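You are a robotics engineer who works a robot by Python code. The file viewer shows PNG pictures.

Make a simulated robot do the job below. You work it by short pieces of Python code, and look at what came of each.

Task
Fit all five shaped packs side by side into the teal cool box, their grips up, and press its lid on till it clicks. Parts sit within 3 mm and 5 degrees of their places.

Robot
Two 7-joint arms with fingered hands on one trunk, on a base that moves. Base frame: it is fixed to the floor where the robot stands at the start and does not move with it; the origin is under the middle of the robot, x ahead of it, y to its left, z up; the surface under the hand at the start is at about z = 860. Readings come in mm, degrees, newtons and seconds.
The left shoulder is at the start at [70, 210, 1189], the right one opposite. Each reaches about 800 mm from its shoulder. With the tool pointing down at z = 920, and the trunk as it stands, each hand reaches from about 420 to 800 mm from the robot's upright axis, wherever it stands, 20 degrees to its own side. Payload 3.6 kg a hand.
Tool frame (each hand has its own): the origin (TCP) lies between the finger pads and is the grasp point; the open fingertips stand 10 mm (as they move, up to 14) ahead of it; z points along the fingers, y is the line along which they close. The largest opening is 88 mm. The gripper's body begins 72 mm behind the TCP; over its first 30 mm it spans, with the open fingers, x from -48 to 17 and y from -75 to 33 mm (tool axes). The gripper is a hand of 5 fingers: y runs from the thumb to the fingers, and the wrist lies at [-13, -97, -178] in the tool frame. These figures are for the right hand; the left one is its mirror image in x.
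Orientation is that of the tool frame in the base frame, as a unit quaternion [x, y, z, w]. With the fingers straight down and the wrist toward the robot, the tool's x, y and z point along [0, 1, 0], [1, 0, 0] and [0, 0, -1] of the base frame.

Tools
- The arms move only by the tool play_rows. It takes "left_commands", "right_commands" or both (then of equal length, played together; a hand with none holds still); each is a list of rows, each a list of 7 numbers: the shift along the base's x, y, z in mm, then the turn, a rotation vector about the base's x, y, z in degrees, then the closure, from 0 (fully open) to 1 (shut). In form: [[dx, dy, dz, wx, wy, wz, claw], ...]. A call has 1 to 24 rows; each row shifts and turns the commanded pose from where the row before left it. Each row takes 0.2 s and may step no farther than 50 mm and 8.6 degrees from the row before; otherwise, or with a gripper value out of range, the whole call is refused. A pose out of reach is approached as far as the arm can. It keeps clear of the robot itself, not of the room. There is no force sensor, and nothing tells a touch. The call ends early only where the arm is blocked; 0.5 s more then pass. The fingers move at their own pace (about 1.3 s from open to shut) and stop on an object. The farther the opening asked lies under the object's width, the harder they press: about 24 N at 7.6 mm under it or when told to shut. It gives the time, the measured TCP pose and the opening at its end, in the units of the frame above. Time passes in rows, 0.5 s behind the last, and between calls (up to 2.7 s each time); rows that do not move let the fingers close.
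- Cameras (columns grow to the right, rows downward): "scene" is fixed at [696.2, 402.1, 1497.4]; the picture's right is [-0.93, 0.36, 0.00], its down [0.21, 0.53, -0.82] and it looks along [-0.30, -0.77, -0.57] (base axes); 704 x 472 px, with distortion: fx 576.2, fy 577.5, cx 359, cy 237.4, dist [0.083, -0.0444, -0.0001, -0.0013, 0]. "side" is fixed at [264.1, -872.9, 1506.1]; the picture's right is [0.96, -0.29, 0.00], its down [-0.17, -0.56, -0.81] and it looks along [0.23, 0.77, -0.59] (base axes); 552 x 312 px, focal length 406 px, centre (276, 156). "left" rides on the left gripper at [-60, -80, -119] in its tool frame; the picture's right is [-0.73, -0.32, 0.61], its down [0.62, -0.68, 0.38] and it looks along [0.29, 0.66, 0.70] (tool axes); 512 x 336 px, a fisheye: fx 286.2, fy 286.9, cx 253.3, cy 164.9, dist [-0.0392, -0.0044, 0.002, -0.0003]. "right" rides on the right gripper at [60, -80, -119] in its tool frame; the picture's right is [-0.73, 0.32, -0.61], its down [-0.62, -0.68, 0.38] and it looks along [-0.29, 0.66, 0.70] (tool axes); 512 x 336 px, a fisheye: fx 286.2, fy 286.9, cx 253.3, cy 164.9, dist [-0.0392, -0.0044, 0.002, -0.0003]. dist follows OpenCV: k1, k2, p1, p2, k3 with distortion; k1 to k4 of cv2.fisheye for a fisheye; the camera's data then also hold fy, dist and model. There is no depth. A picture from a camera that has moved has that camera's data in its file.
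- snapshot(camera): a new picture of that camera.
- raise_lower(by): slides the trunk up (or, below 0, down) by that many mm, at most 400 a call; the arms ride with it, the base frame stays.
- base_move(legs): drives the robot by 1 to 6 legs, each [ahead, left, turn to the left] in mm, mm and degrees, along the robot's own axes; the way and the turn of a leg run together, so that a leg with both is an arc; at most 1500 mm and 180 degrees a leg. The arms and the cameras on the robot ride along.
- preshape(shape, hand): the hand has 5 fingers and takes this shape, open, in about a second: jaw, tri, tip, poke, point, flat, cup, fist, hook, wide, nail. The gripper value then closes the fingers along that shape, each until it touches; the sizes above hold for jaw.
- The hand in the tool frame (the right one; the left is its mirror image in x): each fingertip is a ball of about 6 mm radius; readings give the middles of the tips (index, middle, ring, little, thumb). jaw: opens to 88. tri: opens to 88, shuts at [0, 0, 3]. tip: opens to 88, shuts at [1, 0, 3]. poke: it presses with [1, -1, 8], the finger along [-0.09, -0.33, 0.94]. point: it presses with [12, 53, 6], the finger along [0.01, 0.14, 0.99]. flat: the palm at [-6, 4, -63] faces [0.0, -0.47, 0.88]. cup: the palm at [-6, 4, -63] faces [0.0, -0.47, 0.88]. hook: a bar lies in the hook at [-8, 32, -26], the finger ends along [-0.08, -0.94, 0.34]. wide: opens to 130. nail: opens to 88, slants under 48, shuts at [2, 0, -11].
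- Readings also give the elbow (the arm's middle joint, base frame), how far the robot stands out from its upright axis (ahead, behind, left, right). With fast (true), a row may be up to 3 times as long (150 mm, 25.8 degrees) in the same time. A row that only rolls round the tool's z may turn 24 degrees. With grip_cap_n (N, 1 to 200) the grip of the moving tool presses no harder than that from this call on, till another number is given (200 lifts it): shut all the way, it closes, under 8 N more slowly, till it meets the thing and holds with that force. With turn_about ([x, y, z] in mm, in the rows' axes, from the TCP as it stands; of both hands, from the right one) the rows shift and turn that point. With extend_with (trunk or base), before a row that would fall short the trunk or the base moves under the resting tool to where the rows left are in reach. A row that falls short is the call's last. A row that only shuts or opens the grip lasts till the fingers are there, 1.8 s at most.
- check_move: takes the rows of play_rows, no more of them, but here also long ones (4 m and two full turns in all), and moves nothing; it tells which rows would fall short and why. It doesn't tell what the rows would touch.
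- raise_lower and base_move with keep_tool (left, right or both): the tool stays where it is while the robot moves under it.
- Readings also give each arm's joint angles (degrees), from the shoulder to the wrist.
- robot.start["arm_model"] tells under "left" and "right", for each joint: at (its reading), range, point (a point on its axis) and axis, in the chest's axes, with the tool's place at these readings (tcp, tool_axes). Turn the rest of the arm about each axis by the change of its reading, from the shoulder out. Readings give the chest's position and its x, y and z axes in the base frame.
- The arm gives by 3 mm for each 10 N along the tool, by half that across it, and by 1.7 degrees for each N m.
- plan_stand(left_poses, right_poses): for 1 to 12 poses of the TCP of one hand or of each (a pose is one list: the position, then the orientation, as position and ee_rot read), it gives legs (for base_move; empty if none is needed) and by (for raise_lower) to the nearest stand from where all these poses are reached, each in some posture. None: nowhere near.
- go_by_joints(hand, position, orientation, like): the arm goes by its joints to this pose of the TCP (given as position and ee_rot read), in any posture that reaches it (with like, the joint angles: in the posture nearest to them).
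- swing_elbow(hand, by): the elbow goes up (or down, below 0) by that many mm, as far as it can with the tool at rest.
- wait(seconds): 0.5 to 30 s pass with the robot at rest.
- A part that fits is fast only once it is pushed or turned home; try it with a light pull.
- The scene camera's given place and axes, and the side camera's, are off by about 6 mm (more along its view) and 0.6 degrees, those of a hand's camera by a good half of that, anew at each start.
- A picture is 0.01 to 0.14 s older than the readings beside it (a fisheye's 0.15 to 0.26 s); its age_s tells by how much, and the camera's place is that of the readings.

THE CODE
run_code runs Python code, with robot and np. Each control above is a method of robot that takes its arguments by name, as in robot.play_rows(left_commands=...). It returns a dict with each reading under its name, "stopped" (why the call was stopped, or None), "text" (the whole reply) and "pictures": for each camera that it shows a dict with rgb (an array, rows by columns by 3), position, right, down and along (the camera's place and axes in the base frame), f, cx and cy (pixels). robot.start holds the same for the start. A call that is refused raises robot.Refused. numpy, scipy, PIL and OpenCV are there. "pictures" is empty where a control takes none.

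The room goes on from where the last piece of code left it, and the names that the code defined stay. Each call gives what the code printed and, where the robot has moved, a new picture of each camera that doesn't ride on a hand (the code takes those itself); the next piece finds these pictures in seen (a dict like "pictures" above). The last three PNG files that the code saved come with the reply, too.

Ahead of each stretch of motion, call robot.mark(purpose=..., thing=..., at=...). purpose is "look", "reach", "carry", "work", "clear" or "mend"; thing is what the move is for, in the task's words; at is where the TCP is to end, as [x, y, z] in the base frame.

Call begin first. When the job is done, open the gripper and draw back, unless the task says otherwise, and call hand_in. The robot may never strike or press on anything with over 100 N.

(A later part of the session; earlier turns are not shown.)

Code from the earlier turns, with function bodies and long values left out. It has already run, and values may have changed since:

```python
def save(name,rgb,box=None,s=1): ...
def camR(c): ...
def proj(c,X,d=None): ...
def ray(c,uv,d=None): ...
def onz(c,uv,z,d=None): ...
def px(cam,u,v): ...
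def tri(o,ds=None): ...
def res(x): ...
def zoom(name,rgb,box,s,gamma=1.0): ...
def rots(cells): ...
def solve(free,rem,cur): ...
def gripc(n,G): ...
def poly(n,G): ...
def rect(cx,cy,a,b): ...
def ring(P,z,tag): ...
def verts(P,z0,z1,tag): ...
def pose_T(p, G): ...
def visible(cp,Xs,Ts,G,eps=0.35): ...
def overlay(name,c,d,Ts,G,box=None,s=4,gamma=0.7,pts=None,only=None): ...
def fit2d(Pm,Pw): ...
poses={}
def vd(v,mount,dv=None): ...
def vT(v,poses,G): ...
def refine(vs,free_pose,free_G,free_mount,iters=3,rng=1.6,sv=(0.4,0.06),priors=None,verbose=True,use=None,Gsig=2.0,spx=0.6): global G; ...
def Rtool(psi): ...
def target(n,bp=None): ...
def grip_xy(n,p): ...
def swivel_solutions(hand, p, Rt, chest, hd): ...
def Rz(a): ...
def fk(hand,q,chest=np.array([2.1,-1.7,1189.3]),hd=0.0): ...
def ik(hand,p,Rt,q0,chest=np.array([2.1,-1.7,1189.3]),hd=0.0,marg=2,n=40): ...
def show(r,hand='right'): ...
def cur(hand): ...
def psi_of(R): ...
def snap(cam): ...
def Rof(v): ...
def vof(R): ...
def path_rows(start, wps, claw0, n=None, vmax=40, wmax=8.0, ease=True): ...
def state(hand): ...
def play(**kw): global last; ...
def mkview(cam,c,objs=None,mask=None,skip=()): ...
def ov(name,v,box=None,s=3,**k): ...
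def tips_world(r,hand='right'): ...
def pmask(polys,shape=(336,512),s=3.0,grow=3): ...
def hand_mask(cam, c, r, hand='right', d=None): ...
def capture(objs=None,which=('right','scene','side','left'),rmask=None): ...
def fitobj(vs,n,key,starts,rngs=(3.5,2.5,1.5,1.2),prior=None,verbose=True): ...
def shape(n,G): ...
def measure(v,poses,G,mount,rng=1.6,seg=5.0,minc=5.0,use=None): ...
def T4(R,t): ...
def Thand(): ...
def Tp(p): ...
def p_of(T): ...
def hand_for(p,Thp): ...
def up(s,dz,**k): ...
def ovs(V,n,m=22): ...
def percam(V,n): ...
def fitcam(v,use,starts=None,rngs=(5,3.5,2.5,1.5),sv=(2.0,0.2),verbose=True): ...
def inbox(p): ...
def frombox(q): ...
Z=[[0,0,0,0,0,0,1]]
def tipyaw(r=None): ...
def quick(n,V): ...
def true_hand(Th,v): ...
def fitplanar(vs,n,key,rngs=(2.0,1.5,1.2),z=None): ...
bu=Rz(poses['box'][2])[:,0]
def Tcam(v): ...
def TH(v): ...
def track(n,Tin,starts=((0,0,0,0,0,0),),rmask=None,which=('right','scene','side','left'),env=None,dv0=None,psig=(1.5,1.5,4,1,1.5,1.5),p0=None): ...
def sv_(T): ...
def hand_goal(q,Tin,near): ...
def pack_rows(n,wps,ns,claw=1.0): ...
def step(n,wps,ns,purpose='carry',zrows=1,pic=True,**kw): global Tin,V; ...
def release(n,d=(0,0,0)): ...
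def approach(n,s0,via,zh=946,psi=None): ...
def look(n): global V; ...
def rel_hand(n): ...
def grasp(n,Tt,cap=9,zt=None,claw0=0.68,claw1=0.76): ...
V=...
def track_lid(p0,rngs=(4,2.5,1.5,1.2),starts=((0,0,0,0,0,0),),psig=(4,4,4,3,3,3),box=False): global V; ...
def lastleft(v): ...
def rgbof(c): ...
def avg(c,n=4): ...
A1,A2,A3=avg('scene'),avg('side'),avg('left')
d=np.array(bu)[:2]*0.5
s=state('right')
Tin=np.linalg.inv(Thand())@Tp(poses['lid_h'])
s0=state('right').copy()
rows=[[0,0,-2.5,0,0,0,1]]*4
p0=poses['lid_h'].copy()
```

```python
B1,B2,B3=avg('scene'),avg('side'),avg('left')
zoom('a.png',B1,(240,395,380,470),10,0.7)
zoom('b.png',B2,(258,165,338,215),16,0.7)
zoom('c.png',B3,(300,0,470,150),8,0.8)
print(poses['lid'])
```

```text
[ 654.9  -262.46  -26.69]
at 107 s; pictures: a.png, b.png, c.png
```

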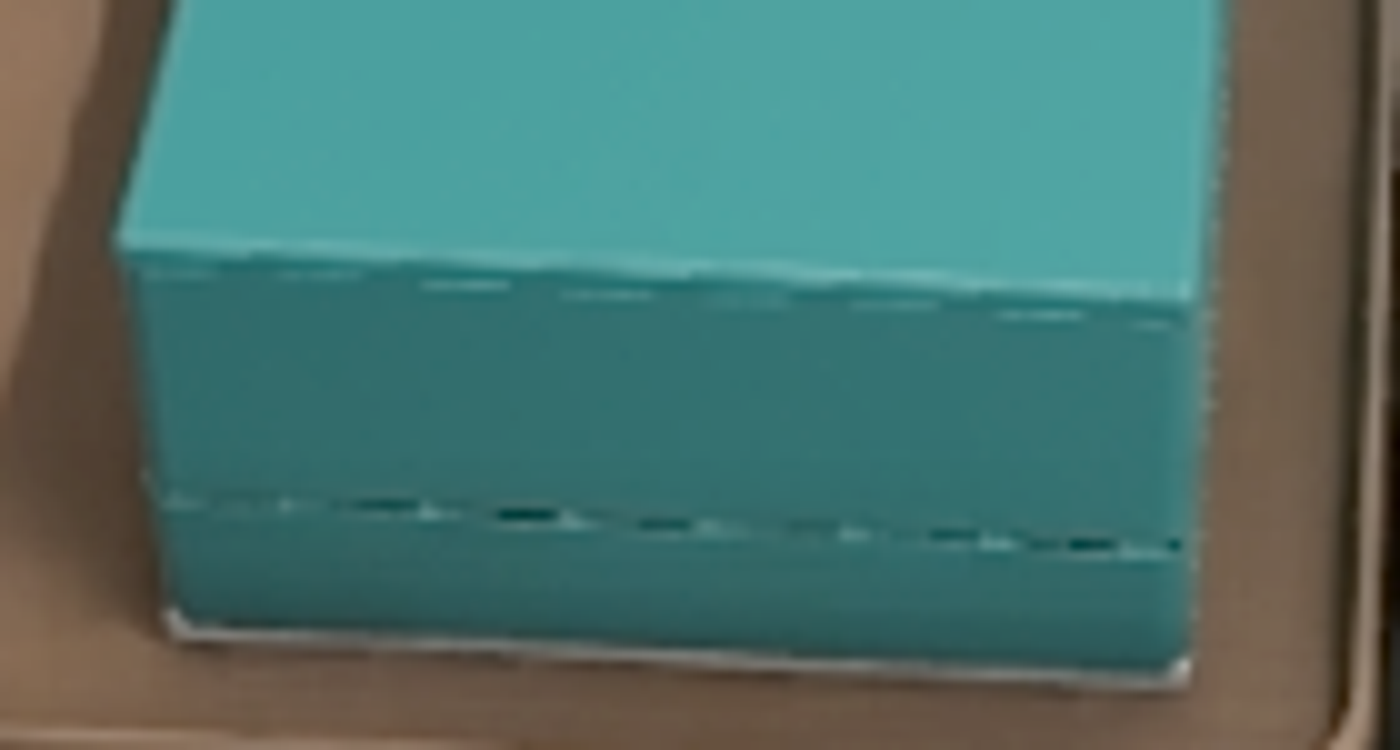

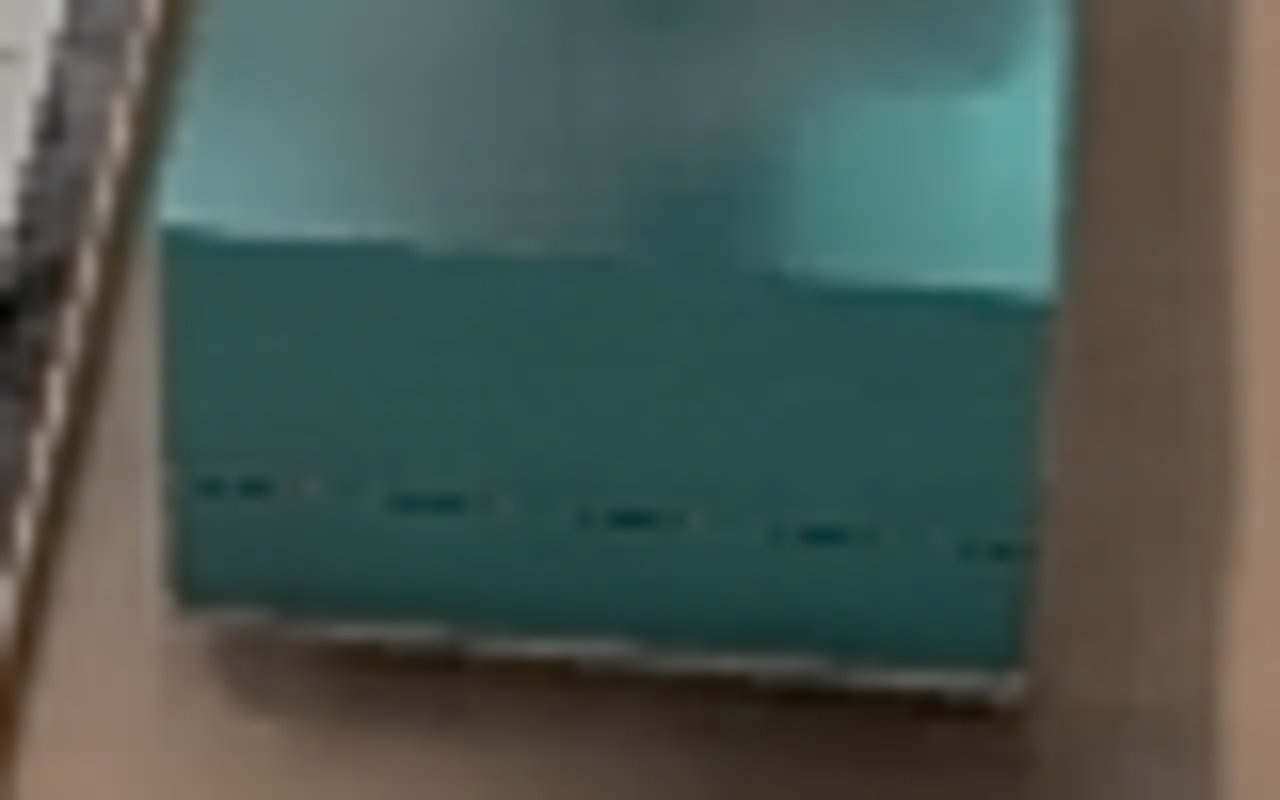

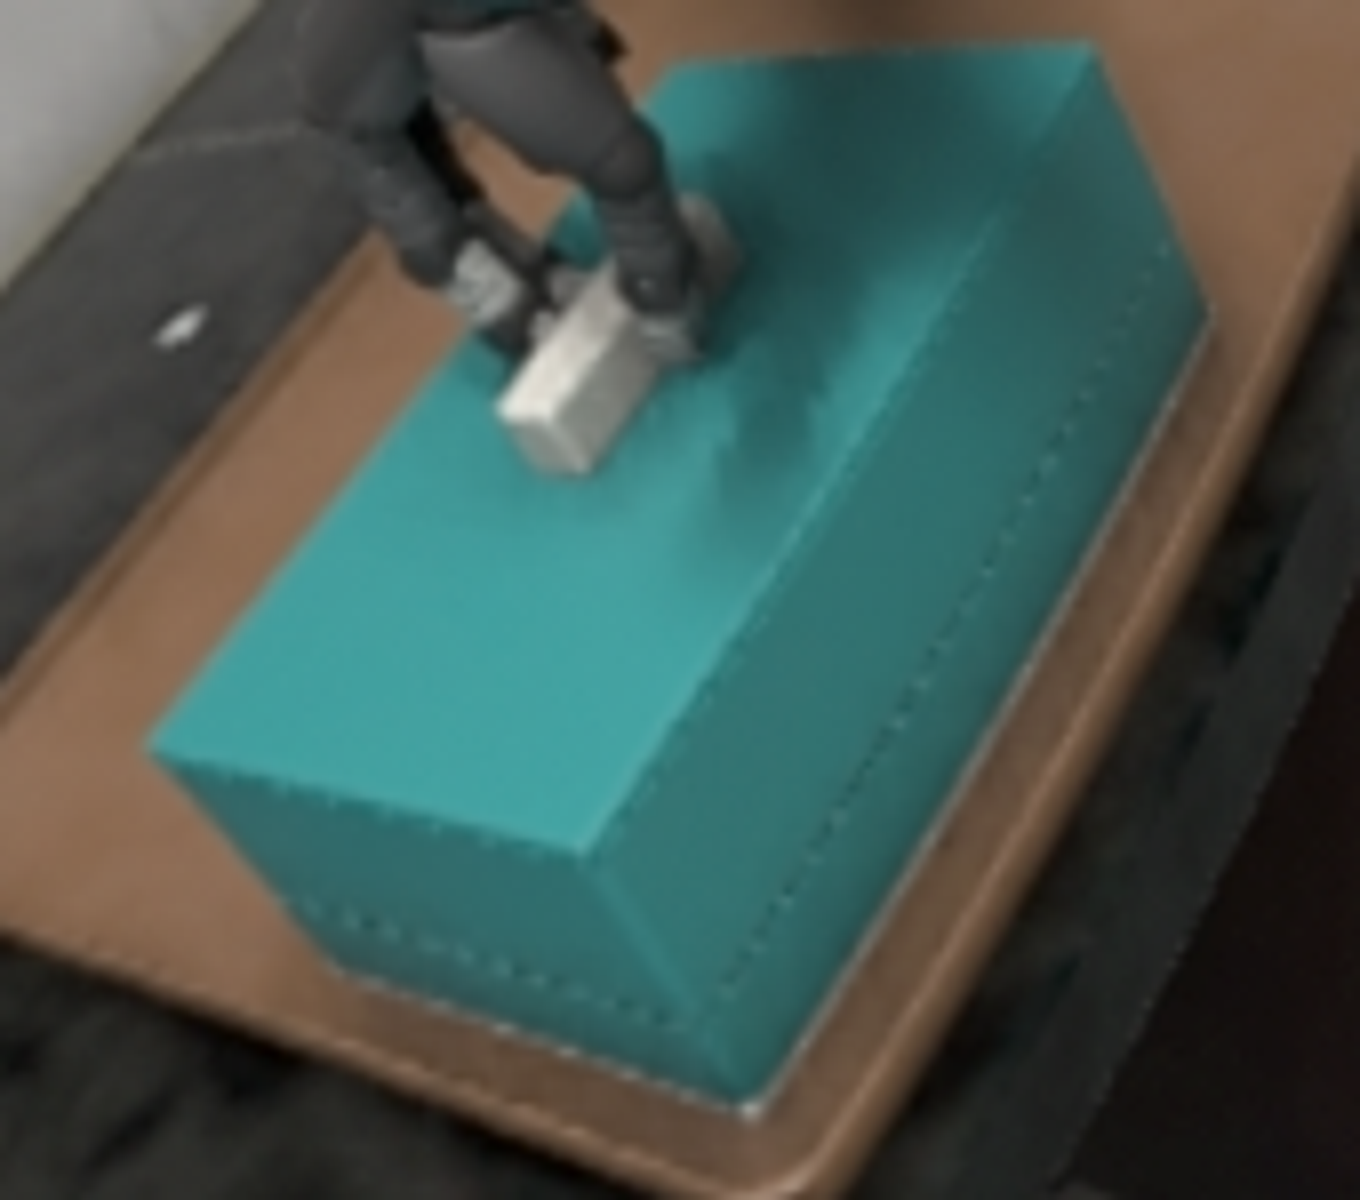

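```python
rows=[[0,0,-2.5,0,0,0,1],[0,0,-2.5,0,0,0,1],[0,0,-1.5,0,0,0,1]]
robot.mark(purpose='work',thing='lid',at=[float(s0[0]),float(s0[1]),float(s0[2]-16.5)])
play(right_commands=rows+Z)
track_lid(poses['lid_h'])
percam(V[1:],'lid')
C1,C2,C3=avg('scene'),avg('side'),avg('left')
zoom('a.png',C1,(240,395,380,470),10,0.7)
zoom('b.png',C2,(258,165,338,215),16,0.7)
zoom('c.png',C3,(300,0,470,150),8,0.8)
```

```text
t 107.6 stopped None
right [ 553.8 -125.3  950.5] psi -23.16 tilt [-0.29 -1.02] open 9.5 q [90.0, 11.0, -132.5, 102.8, 44.3, -72.8, 136.8]
  tips [[6.9, 11.3, 4.5], [-7.3, 12.1, 2.5], [-20.4, -2.7, -56.0], [-30.1, -4.0, -60.1], [0.0, -11.6, 2.7]]
  base [73.6, -72.1, -0.1] chest [75.5, -65.8, 1341.5]
lid_h [ 552.97 -123.46  -24.01   30.16   -0.     -0.28] sd [0.23 0.37 0.14 0.25 0.17 0.18] [('scene', 58, 0.11), ('side', 33, 0.2), ('left', 62, 0.2)]
lid in box frame [-0.12  1.01  0.12 30.16  0.11 -0.26]
scene 0.03 lid_h [ 555.01 -119.35  -23.61   29.59    1.76   -1.68] sd [0.57 0.98 0.28 1.19 0.38 0.5 ] [('scene', 66, 0.13)]
side 0.04 lid_h [ 553.29 -123.23  -24.17   30.13    0.22   -0.66] sd [0.99 1.73 0.33 1.34 0.78 0.88] [('side', 33, 0.17)]
left 0.18 lid_h [ 553.33 -123.98  -24.11   30.02   -0.29   -0.25] sd [0.72 1.04 0.3  0.68 0.25 0.21] [('left', 62, 0.13)]
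at 108 s; pictures: scene, side, a.png, b.png, c.png
```

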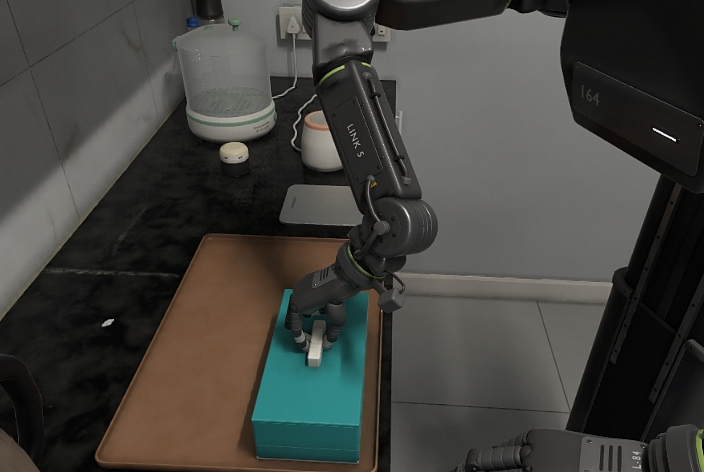

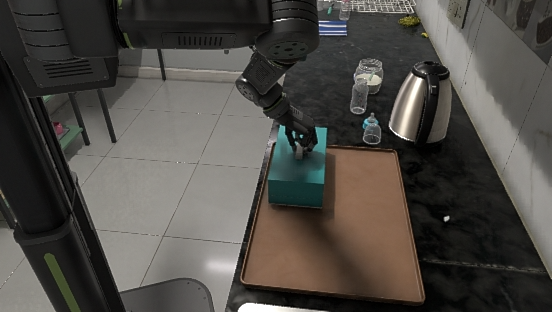

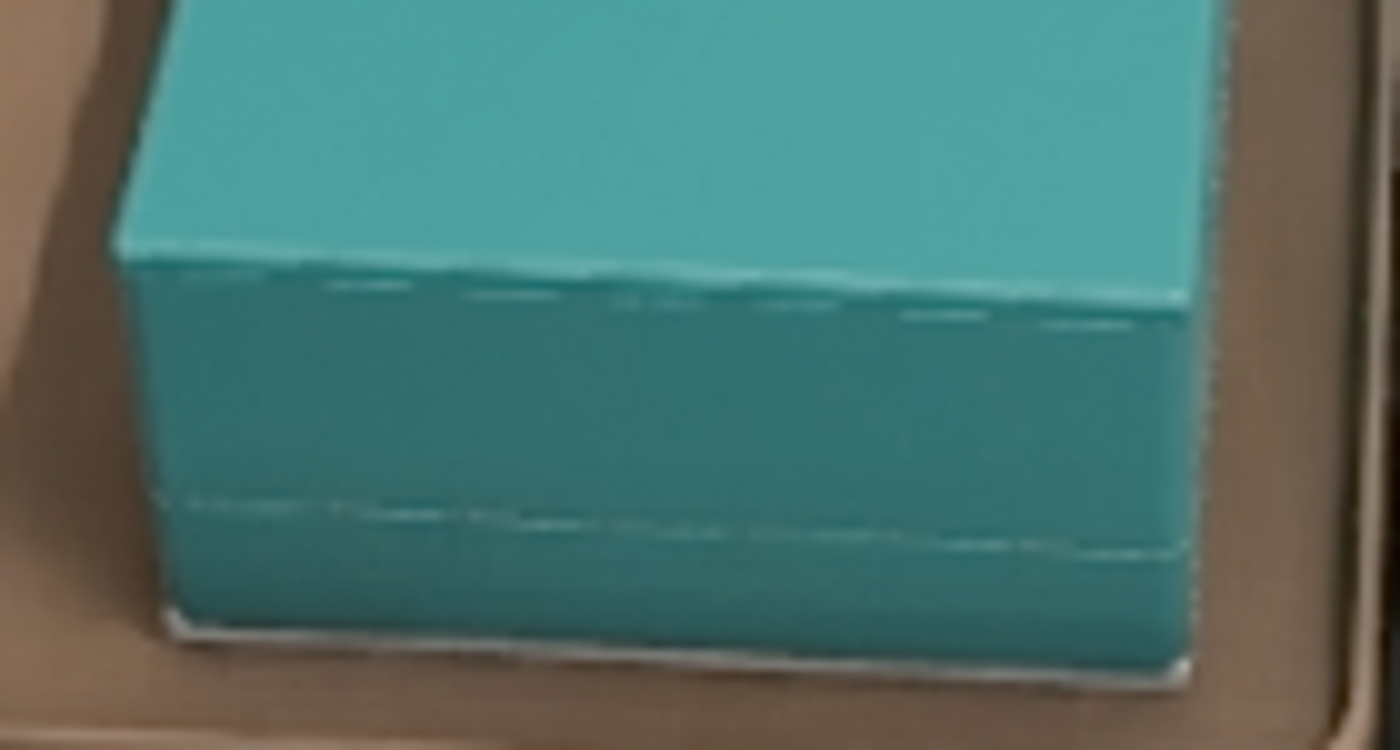

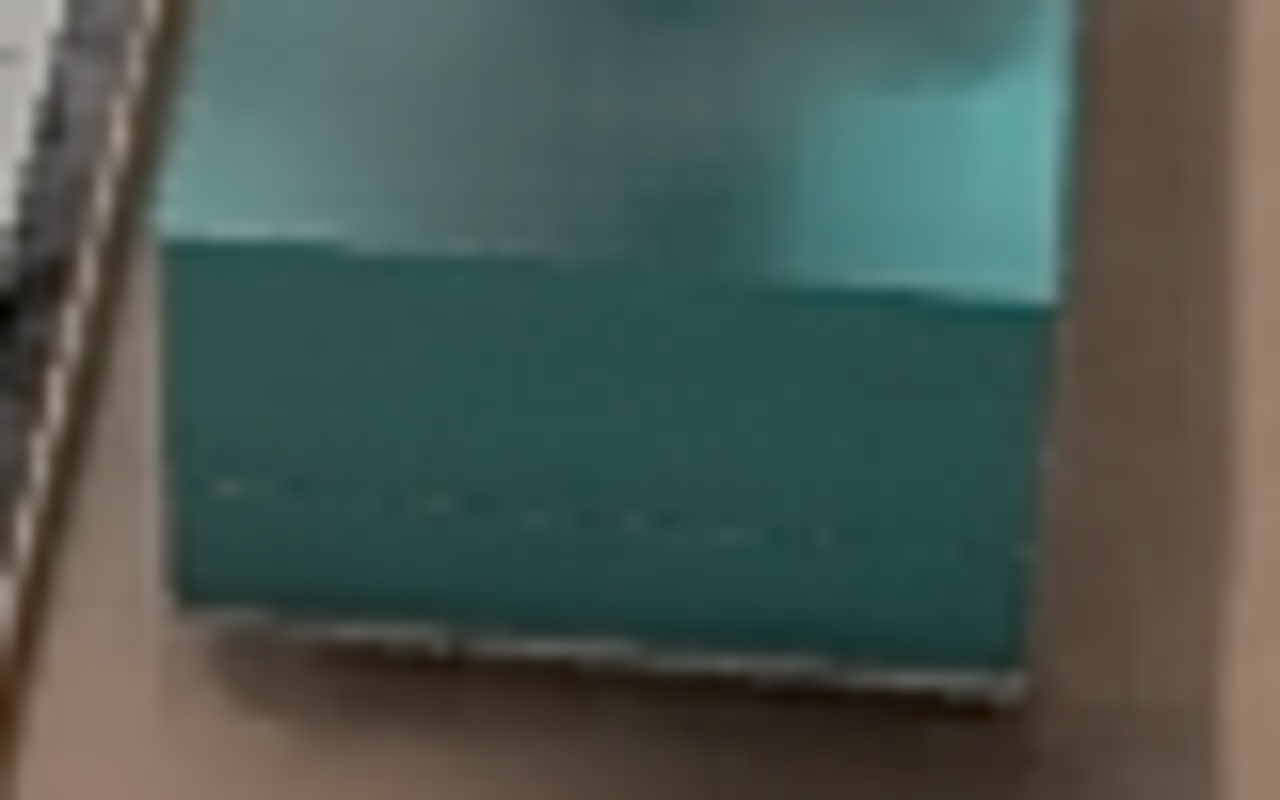

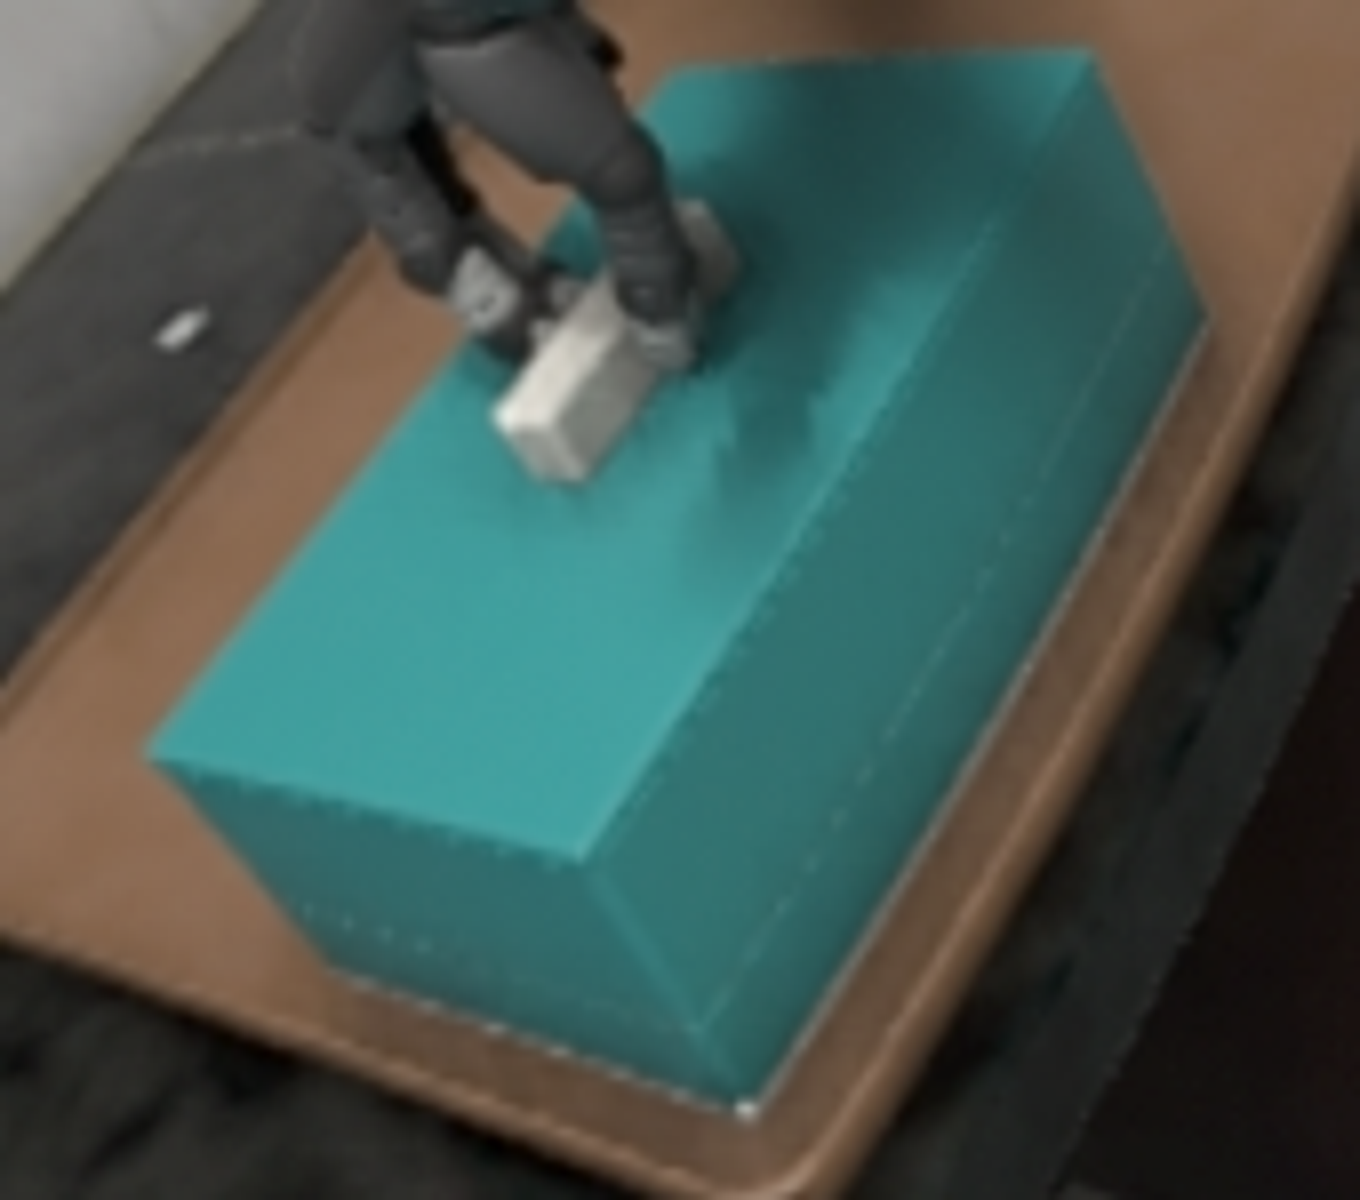

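```python
robot.mark(purpose='work',thing='lid',at=[float(s0[0]),float(s0[1]),float(s0[2]-20)])
play(right_commands=[[0,0,-2,0,0,0,1],[0,0,-1.5,0,0,0,1]]+Z)
track_lid(poses['lid_h'])
percam(V[1:],'lid')
D1,D2,D3=avg('scene'),avg('side'),avg('left')
zoom('a.png',np.vstack([B1[400:470,240:380],C1[400:470,240:380],D1[400:470,240:380]]),(0,0,140,210),7,0.7)
zoom('b.png',np.vstack([B2[172:212,258:338],C2[172:212,258:338],D2[172:212,258:338]]),(0,0,80,120),12,0.7)
```

```text
t 108.3 stopped None
right [ 553.8 -125.2  950.4] psi -23.16 tilt [-0.13 -1.05] open 9.7 q [89.9, 11.0, -132.5, 102.6, 44.3, -72.7, 136.7]
  tips [[6.9, 11.3, 4.5], [-7.3, 12.1, 2.5], [-20.4, -2.7, -56.0], [-30.1, -4.0, -60.1], [0.3, -12.7, 2.1]]
  base [73.6, -72.1, -0.1] chest [74.4, -68.0, 1341.3]
lid_h [ 553.09 -123.    -23.98   30.23    0.2    -0.21] sd [0.22 0.35 0.14 0.25 0.15 0.18] [('scene', 55, 0.1), ('side', 32, 0.21), ('left', 71, 0.24)]
lid in box frame [-0.2   1.47  0.14 30.23  0.27 -0.11]
scene 0.03 lid_h [ 553.44 -122.58  -23.89   30.08    0.37   -0.69] sd [0.56 1.06 0.29 1.3  0.37 0.5 ] [('scene', 57, 0.09)]
side 0.04 lid_h [ 553.43 -122.79  -24.15   30.2     0.39   -0.68] sd [0.99 1.73 0.34 1.34 0.79 0.88] [('side', 32, 0.17)]
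left 0.18 lid_h [ 553.99 -123.46  -24.18   29.75   -0.21   -0.14] sd [0.74 1.05 0.3  0.68 0.24 0.22] [('left', 71, 0.14)]
at 108 s; pictures: scene, side, a.png, b.png
```

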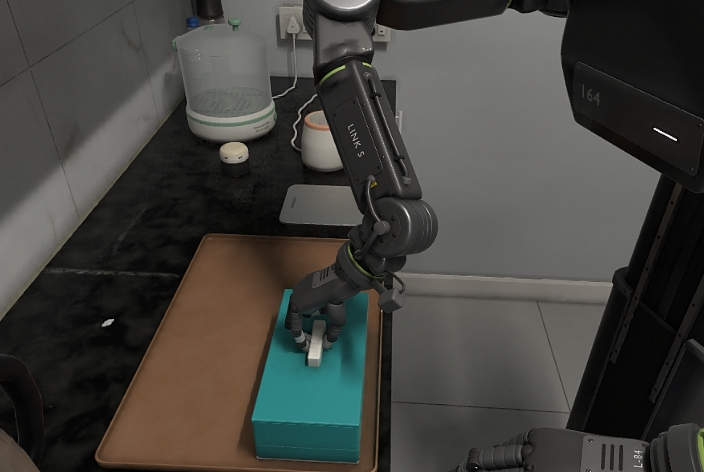

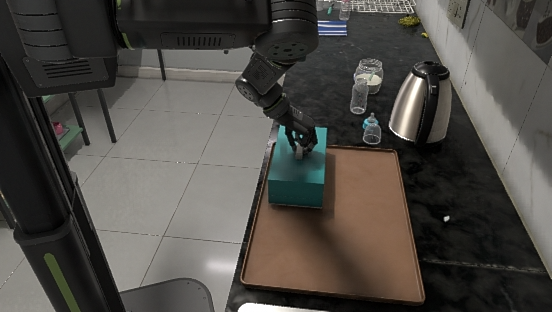

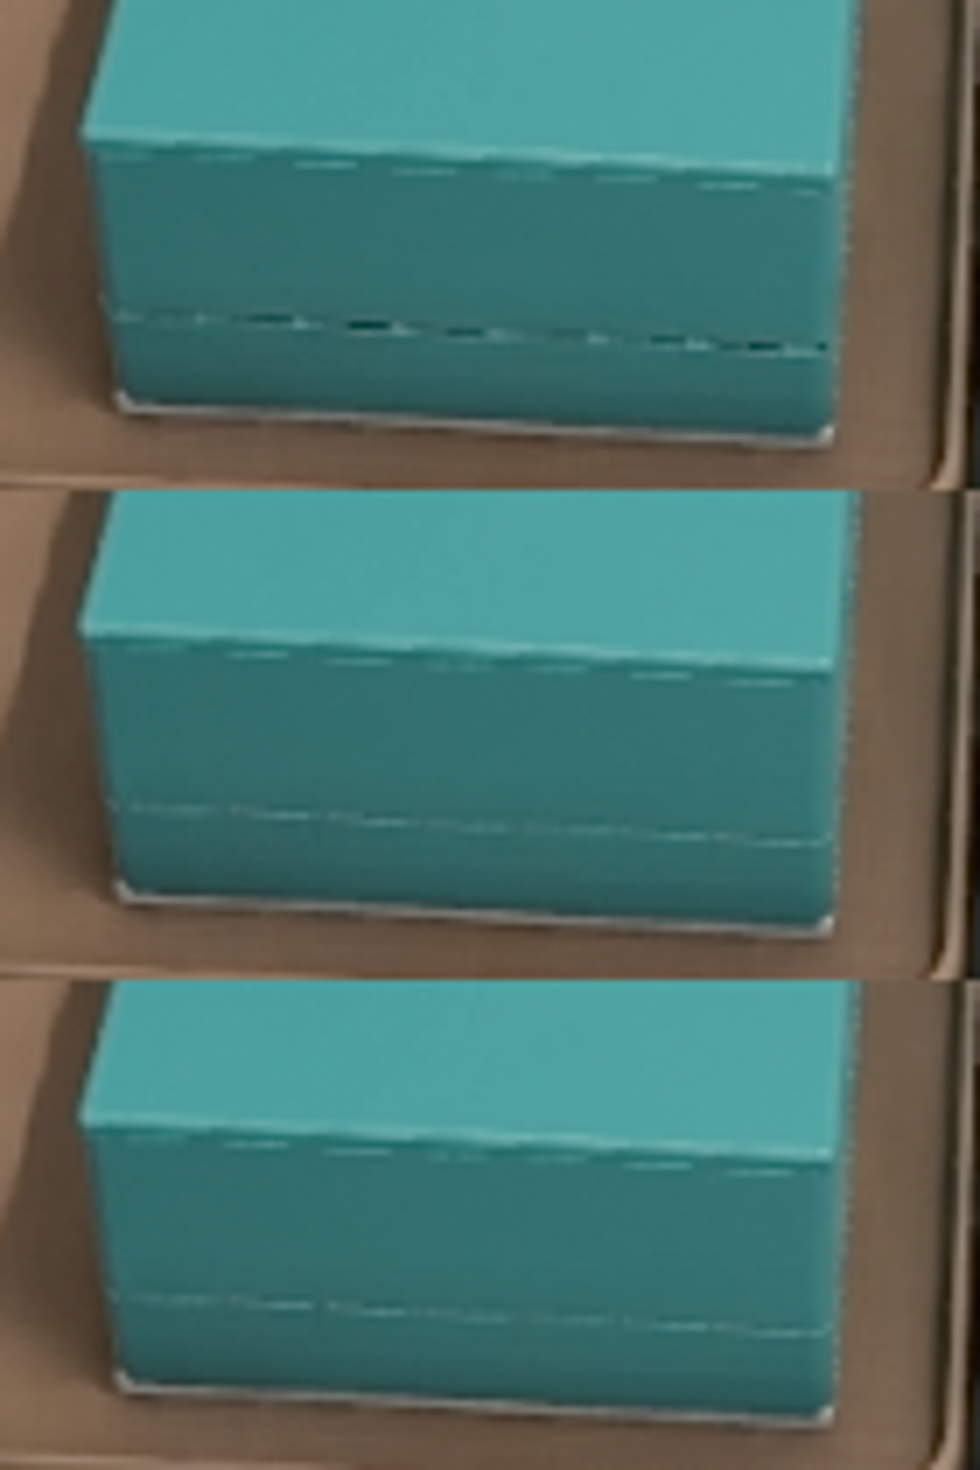

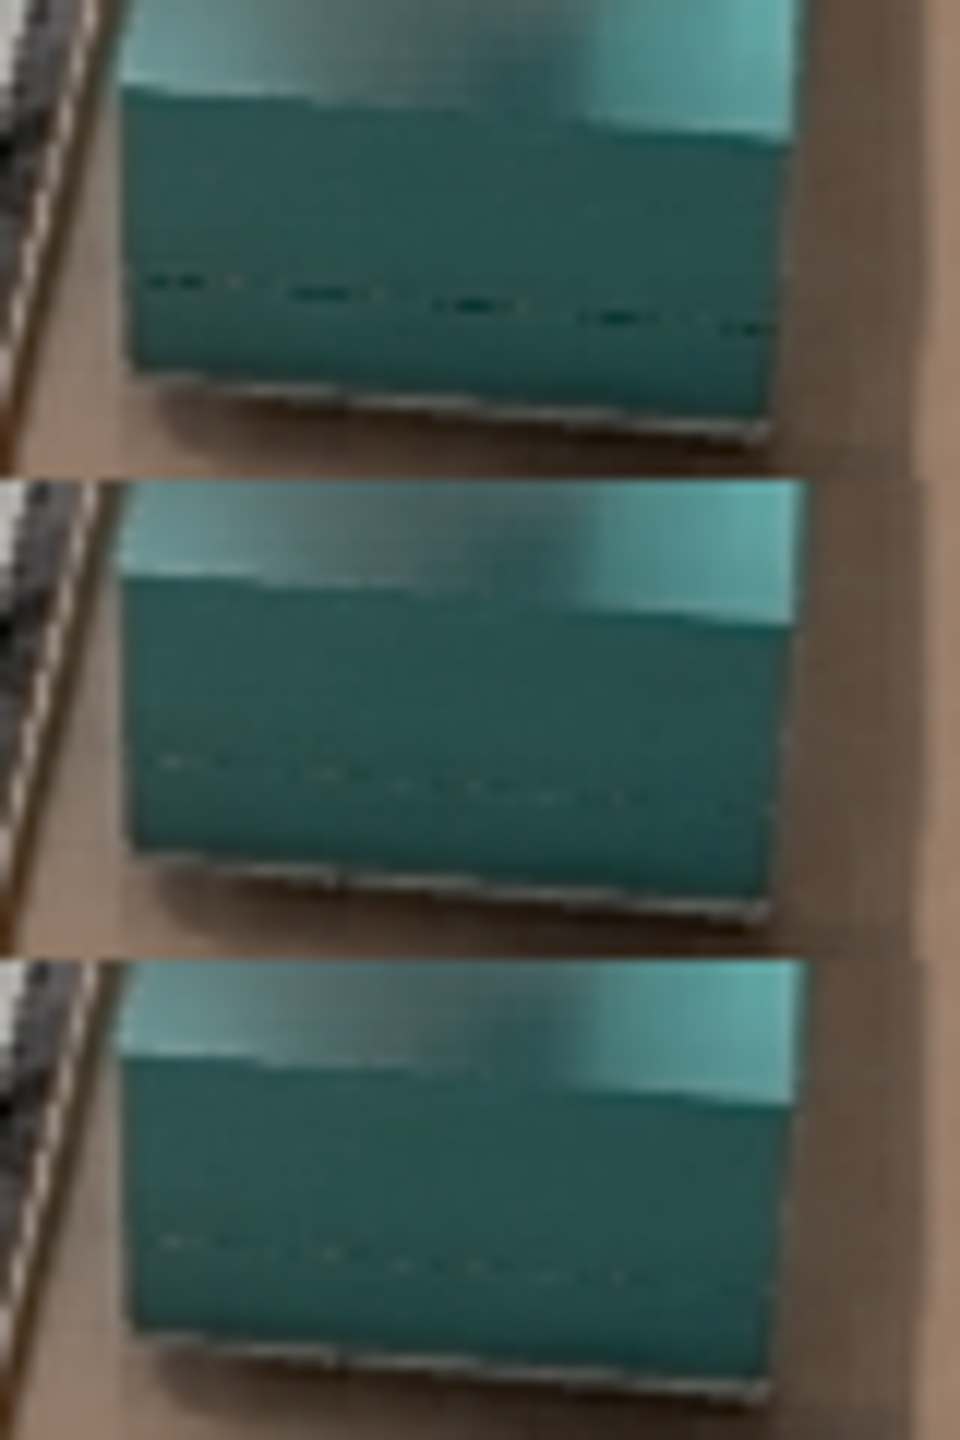

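```python
robot.mark(purpose='work',thing='lid',at=[float(s0[0]),float(s0[1]),float(s0[2]-1.5)])
play(right_commands=[[0,0,7,0,0,0,1],[0,0,6,0,0,0,1],[0,0,3.5,0,0,0,1],[0,0,2,0,0,0,1]]+Z)
track_lid(poses['lid_h'])
percam(V[1:],'lid')
E1,E2,E3=avg('scene'),avg('side'),avg('left')
zoom('a.png',np.vstack([D1[400:470,240:380],E1[400:470,240:380]]),(0,0,140,140),9,0.7)
zoom('b.png',np.vstack([D2[172:212,258:338],E2[172:212,258:338]]),(0,0,80,80),15,0.7)
zoom('c.png',E3,(300,0,470,150),8,0.8)
```

```text
t 109.4 stopped None
right [ 553.3 -125.5  952.8] psi -23.00 tilt [-0.61 -0.54] open 8.7 q [90.4, 11.4, -132.0, 104.0, 44.6, -73.9, 136.6]
  tips [[6.9, 11.3, 4.5], [-6.6, 11.8, 4.4], [-20.4, -2.7, -56.0], [-30.1, -4.0, -60.1], [1.2, -12.4, 3.3]]
  base [73.6, -72.1, -0.1] chest [80.4, -67.4, 1340.4]
lid_h [ 552.54 -124.82  -24.19   29.67   -0.46   -0.42] sd [0.22 0.39 0.13 0.24 0.16 0.18] [('scene', 57, 0.24), ('side', 34, 0.14), ('left', 72, 0.21)]
lid in box frame [ 0.05 -0.42 -0.06 29.67 -0.25 -0.57]
scene 0.02 lid_h [ 553.23 -122.91  -23.97   29.84    0.31   -0.62] sd [0.57 0.97 0.3  1.18 0.38 0.52] [('scene', 63, 0.1)]
side 0.04 lid_h [ 552.74 -124.42  -24.11   29.72   -0.3    -0.39] sd [0.99 1.75 0.32 1.36 0.79 0.87] [('side', 34, 0.14)]
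left 0.17 lid_h [ 552.16 -125.11  -24.19   29.85   -0.44   -0.48] sd [0.64 0.97 0.28 0.63 0.23 0.2 ] [('left', 67, 0.13)]
at 109 s; pictures: scene, side, a.png, b.png, c.png
```

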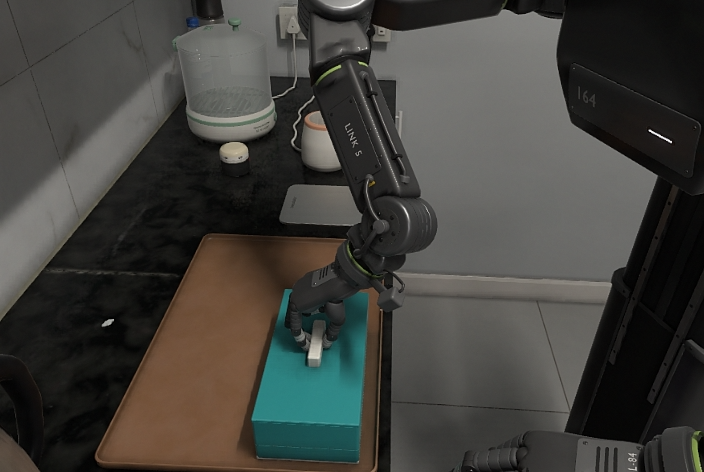

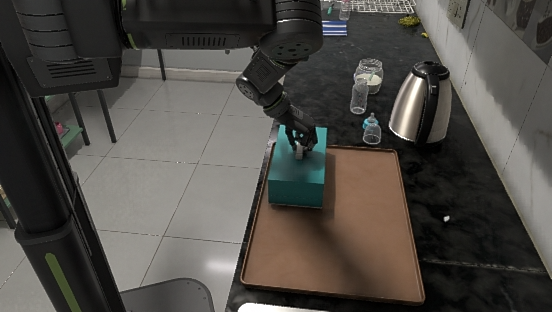

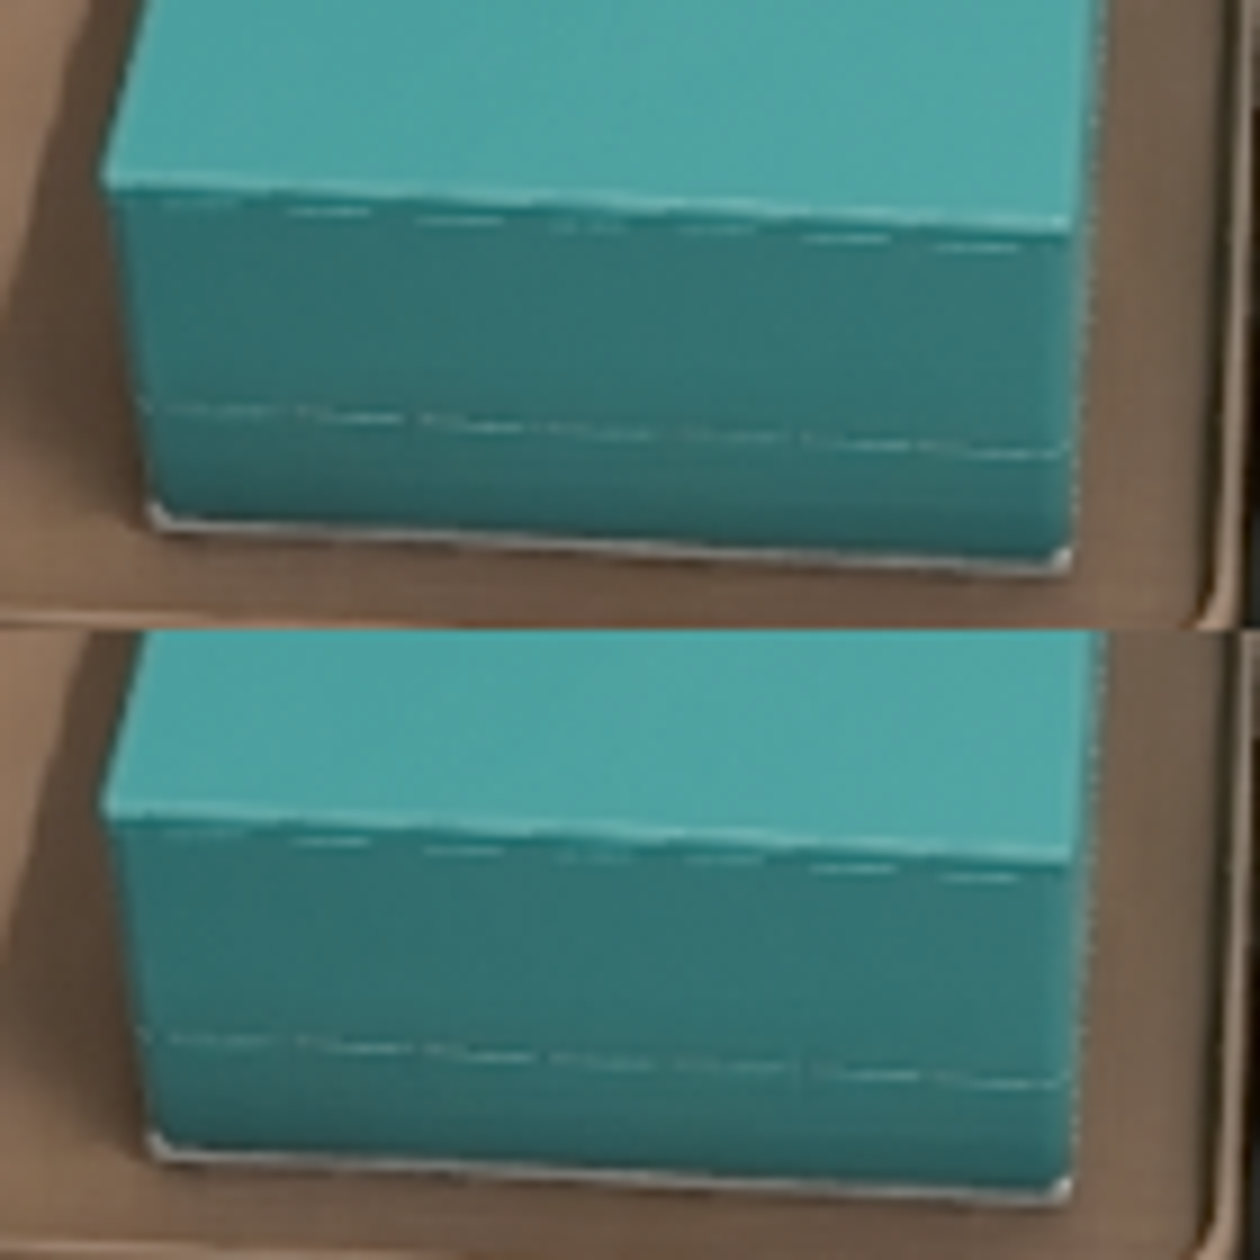

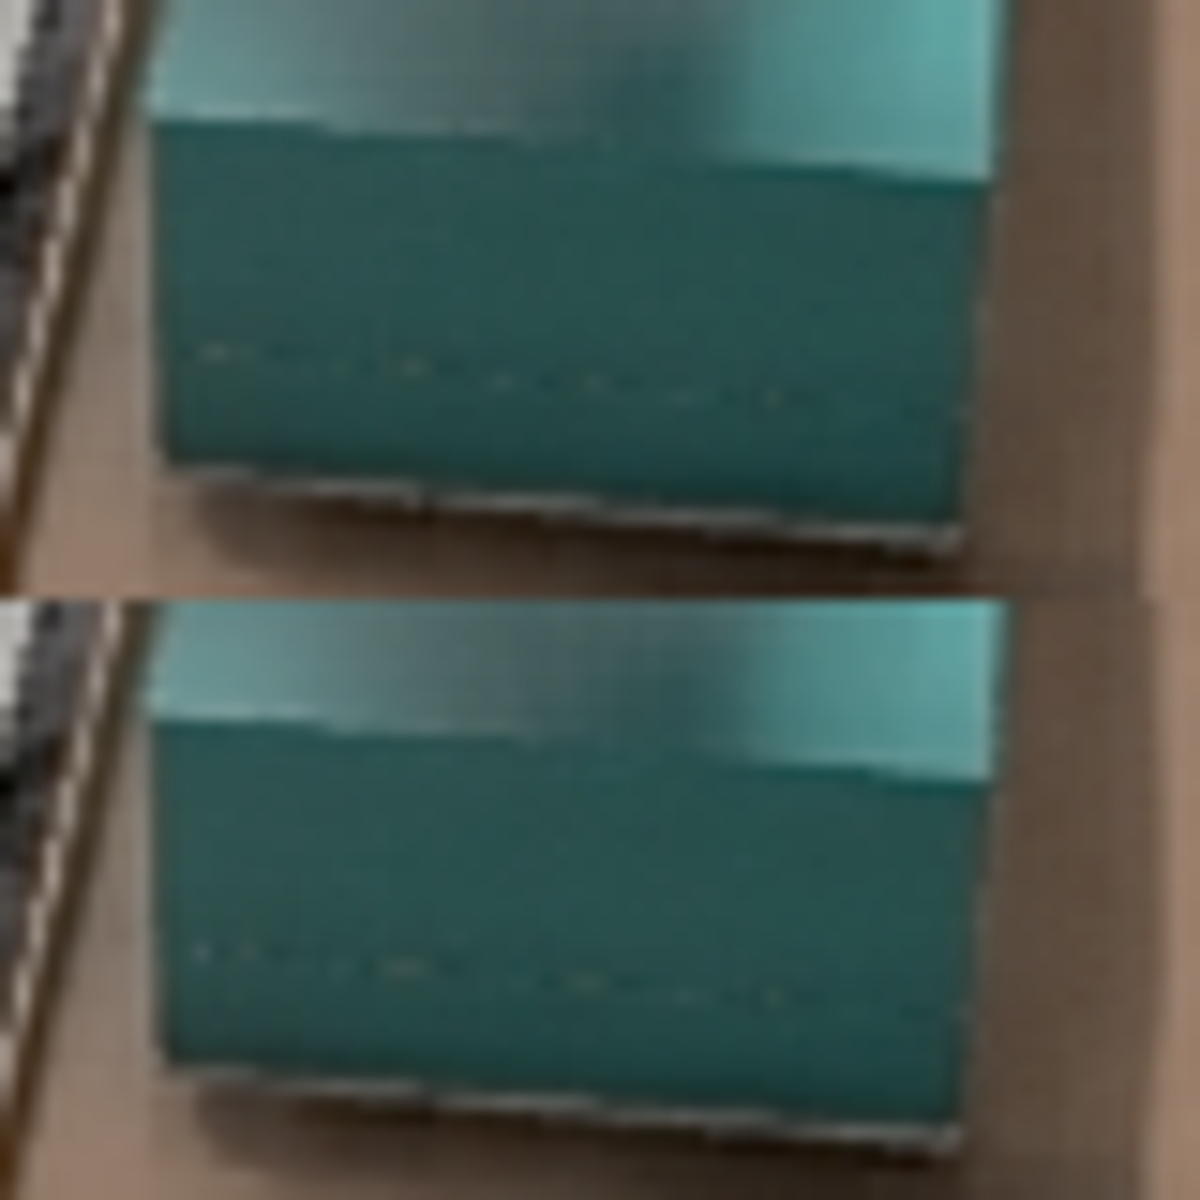

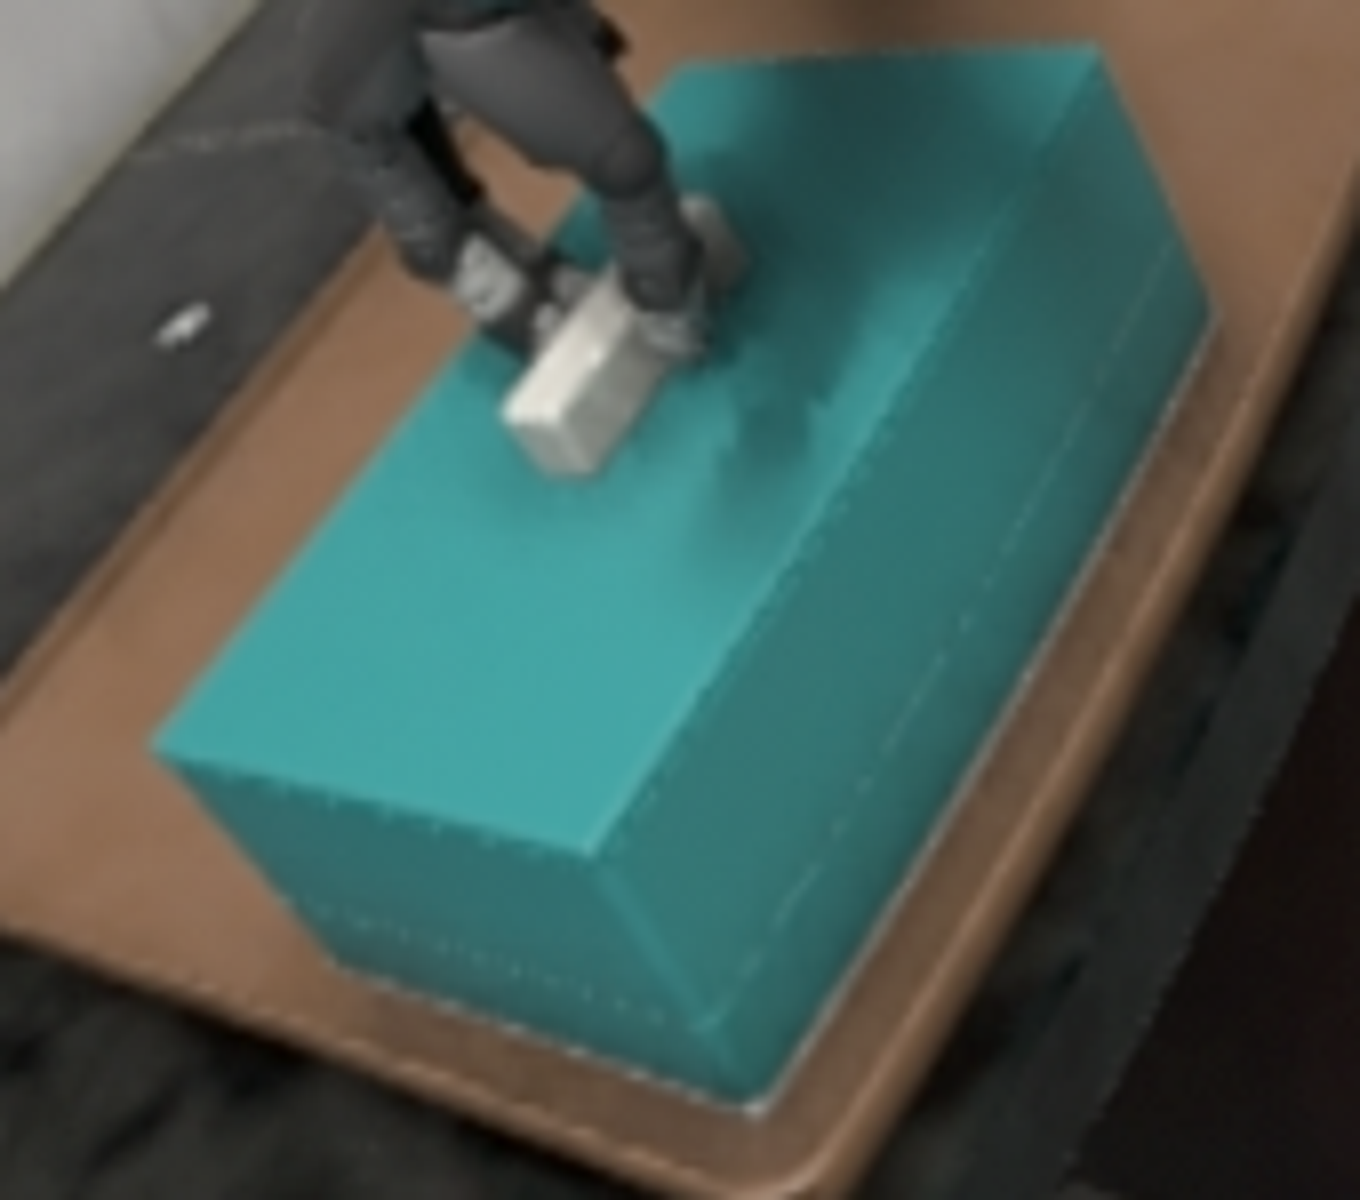

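```python
robot.mark(purpose='work',thing='lid',at=[float(s0[0]),float(s0[1]),float(s0[2]+1)])
play(right_commands=[[0,0,2.5,0,0,0,1]]+Z)
track_lid(poses['lid_h'])
percam(V[1:],'lid')
F1,F2,F3=avg('scene'),avg('side'),avg('left')
zoom('a.png',np.vstack([E1[400:470,240:380],F1[400:470,240:380]]),(0,0,140,140),9,0.7)
zoom('b.png',np.vstack([E2[172:212,258:338],F2[172:212,258:338]]),(0,0,80,80),15,0.7)
zoom('c.png',F3,(300,0,470,150),8,0.8)
```

```text
t 110.1 stopped None
right [ 554.3 -125.5  953.2] psi -23.00 tilt [-0.61 -0.54] open 8.5 q [90.5, 11.5, -132.0, 104.4, 44.6, -74.1, 136.6]
  tips [[6.9, 11.3, 4.5], [-6.6, 11.8, 4.4], [-20.4, -2.7, -56.0], [-30.1, -4.0, -60.1], [1.2, -12.4, 3.3]]
  base [73.6, -72.1, -0.1] chest [82.1, -67.4, 1342.1]
lid_h [ 552.45 -124.96  -24.24   29.64   -0.51   -0.4 ] sd [0.22 0.39 0.14 0.24 0.16 0.19] [('scene', 57, 0.23), ('side', 34, 0.13), ('left', 70, 0.21)]
lid in box frame [ 0.02 -0.58 -0.11 29.64 -0.3  -0.57]
scene 0.02 lid_h [ 554.91 -120.13  -23.64   28.82    1.7    -1.63] sd [0.57 0.93 0.28 1.11 0.38 0.49] [('scene', 70, 0.15)]
side 0.03 lid_h [ 552.61 -124.65  -24.2    29.52   -0.44   -0.37] sd [1.   1.77 0.33 1.37 0.8  0.88] [('side', 34, 0.14)]
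left 0.17 lid_h [ 552.02 -125.3   -24.19   29.82   -0.42   -0.48] sd [0.63 0.98 0.28 0.64 0.23 0.21] [('left', 68, 0.15)]
at 110 s; pictures: scene, side, a.png, b.png, c.png
```

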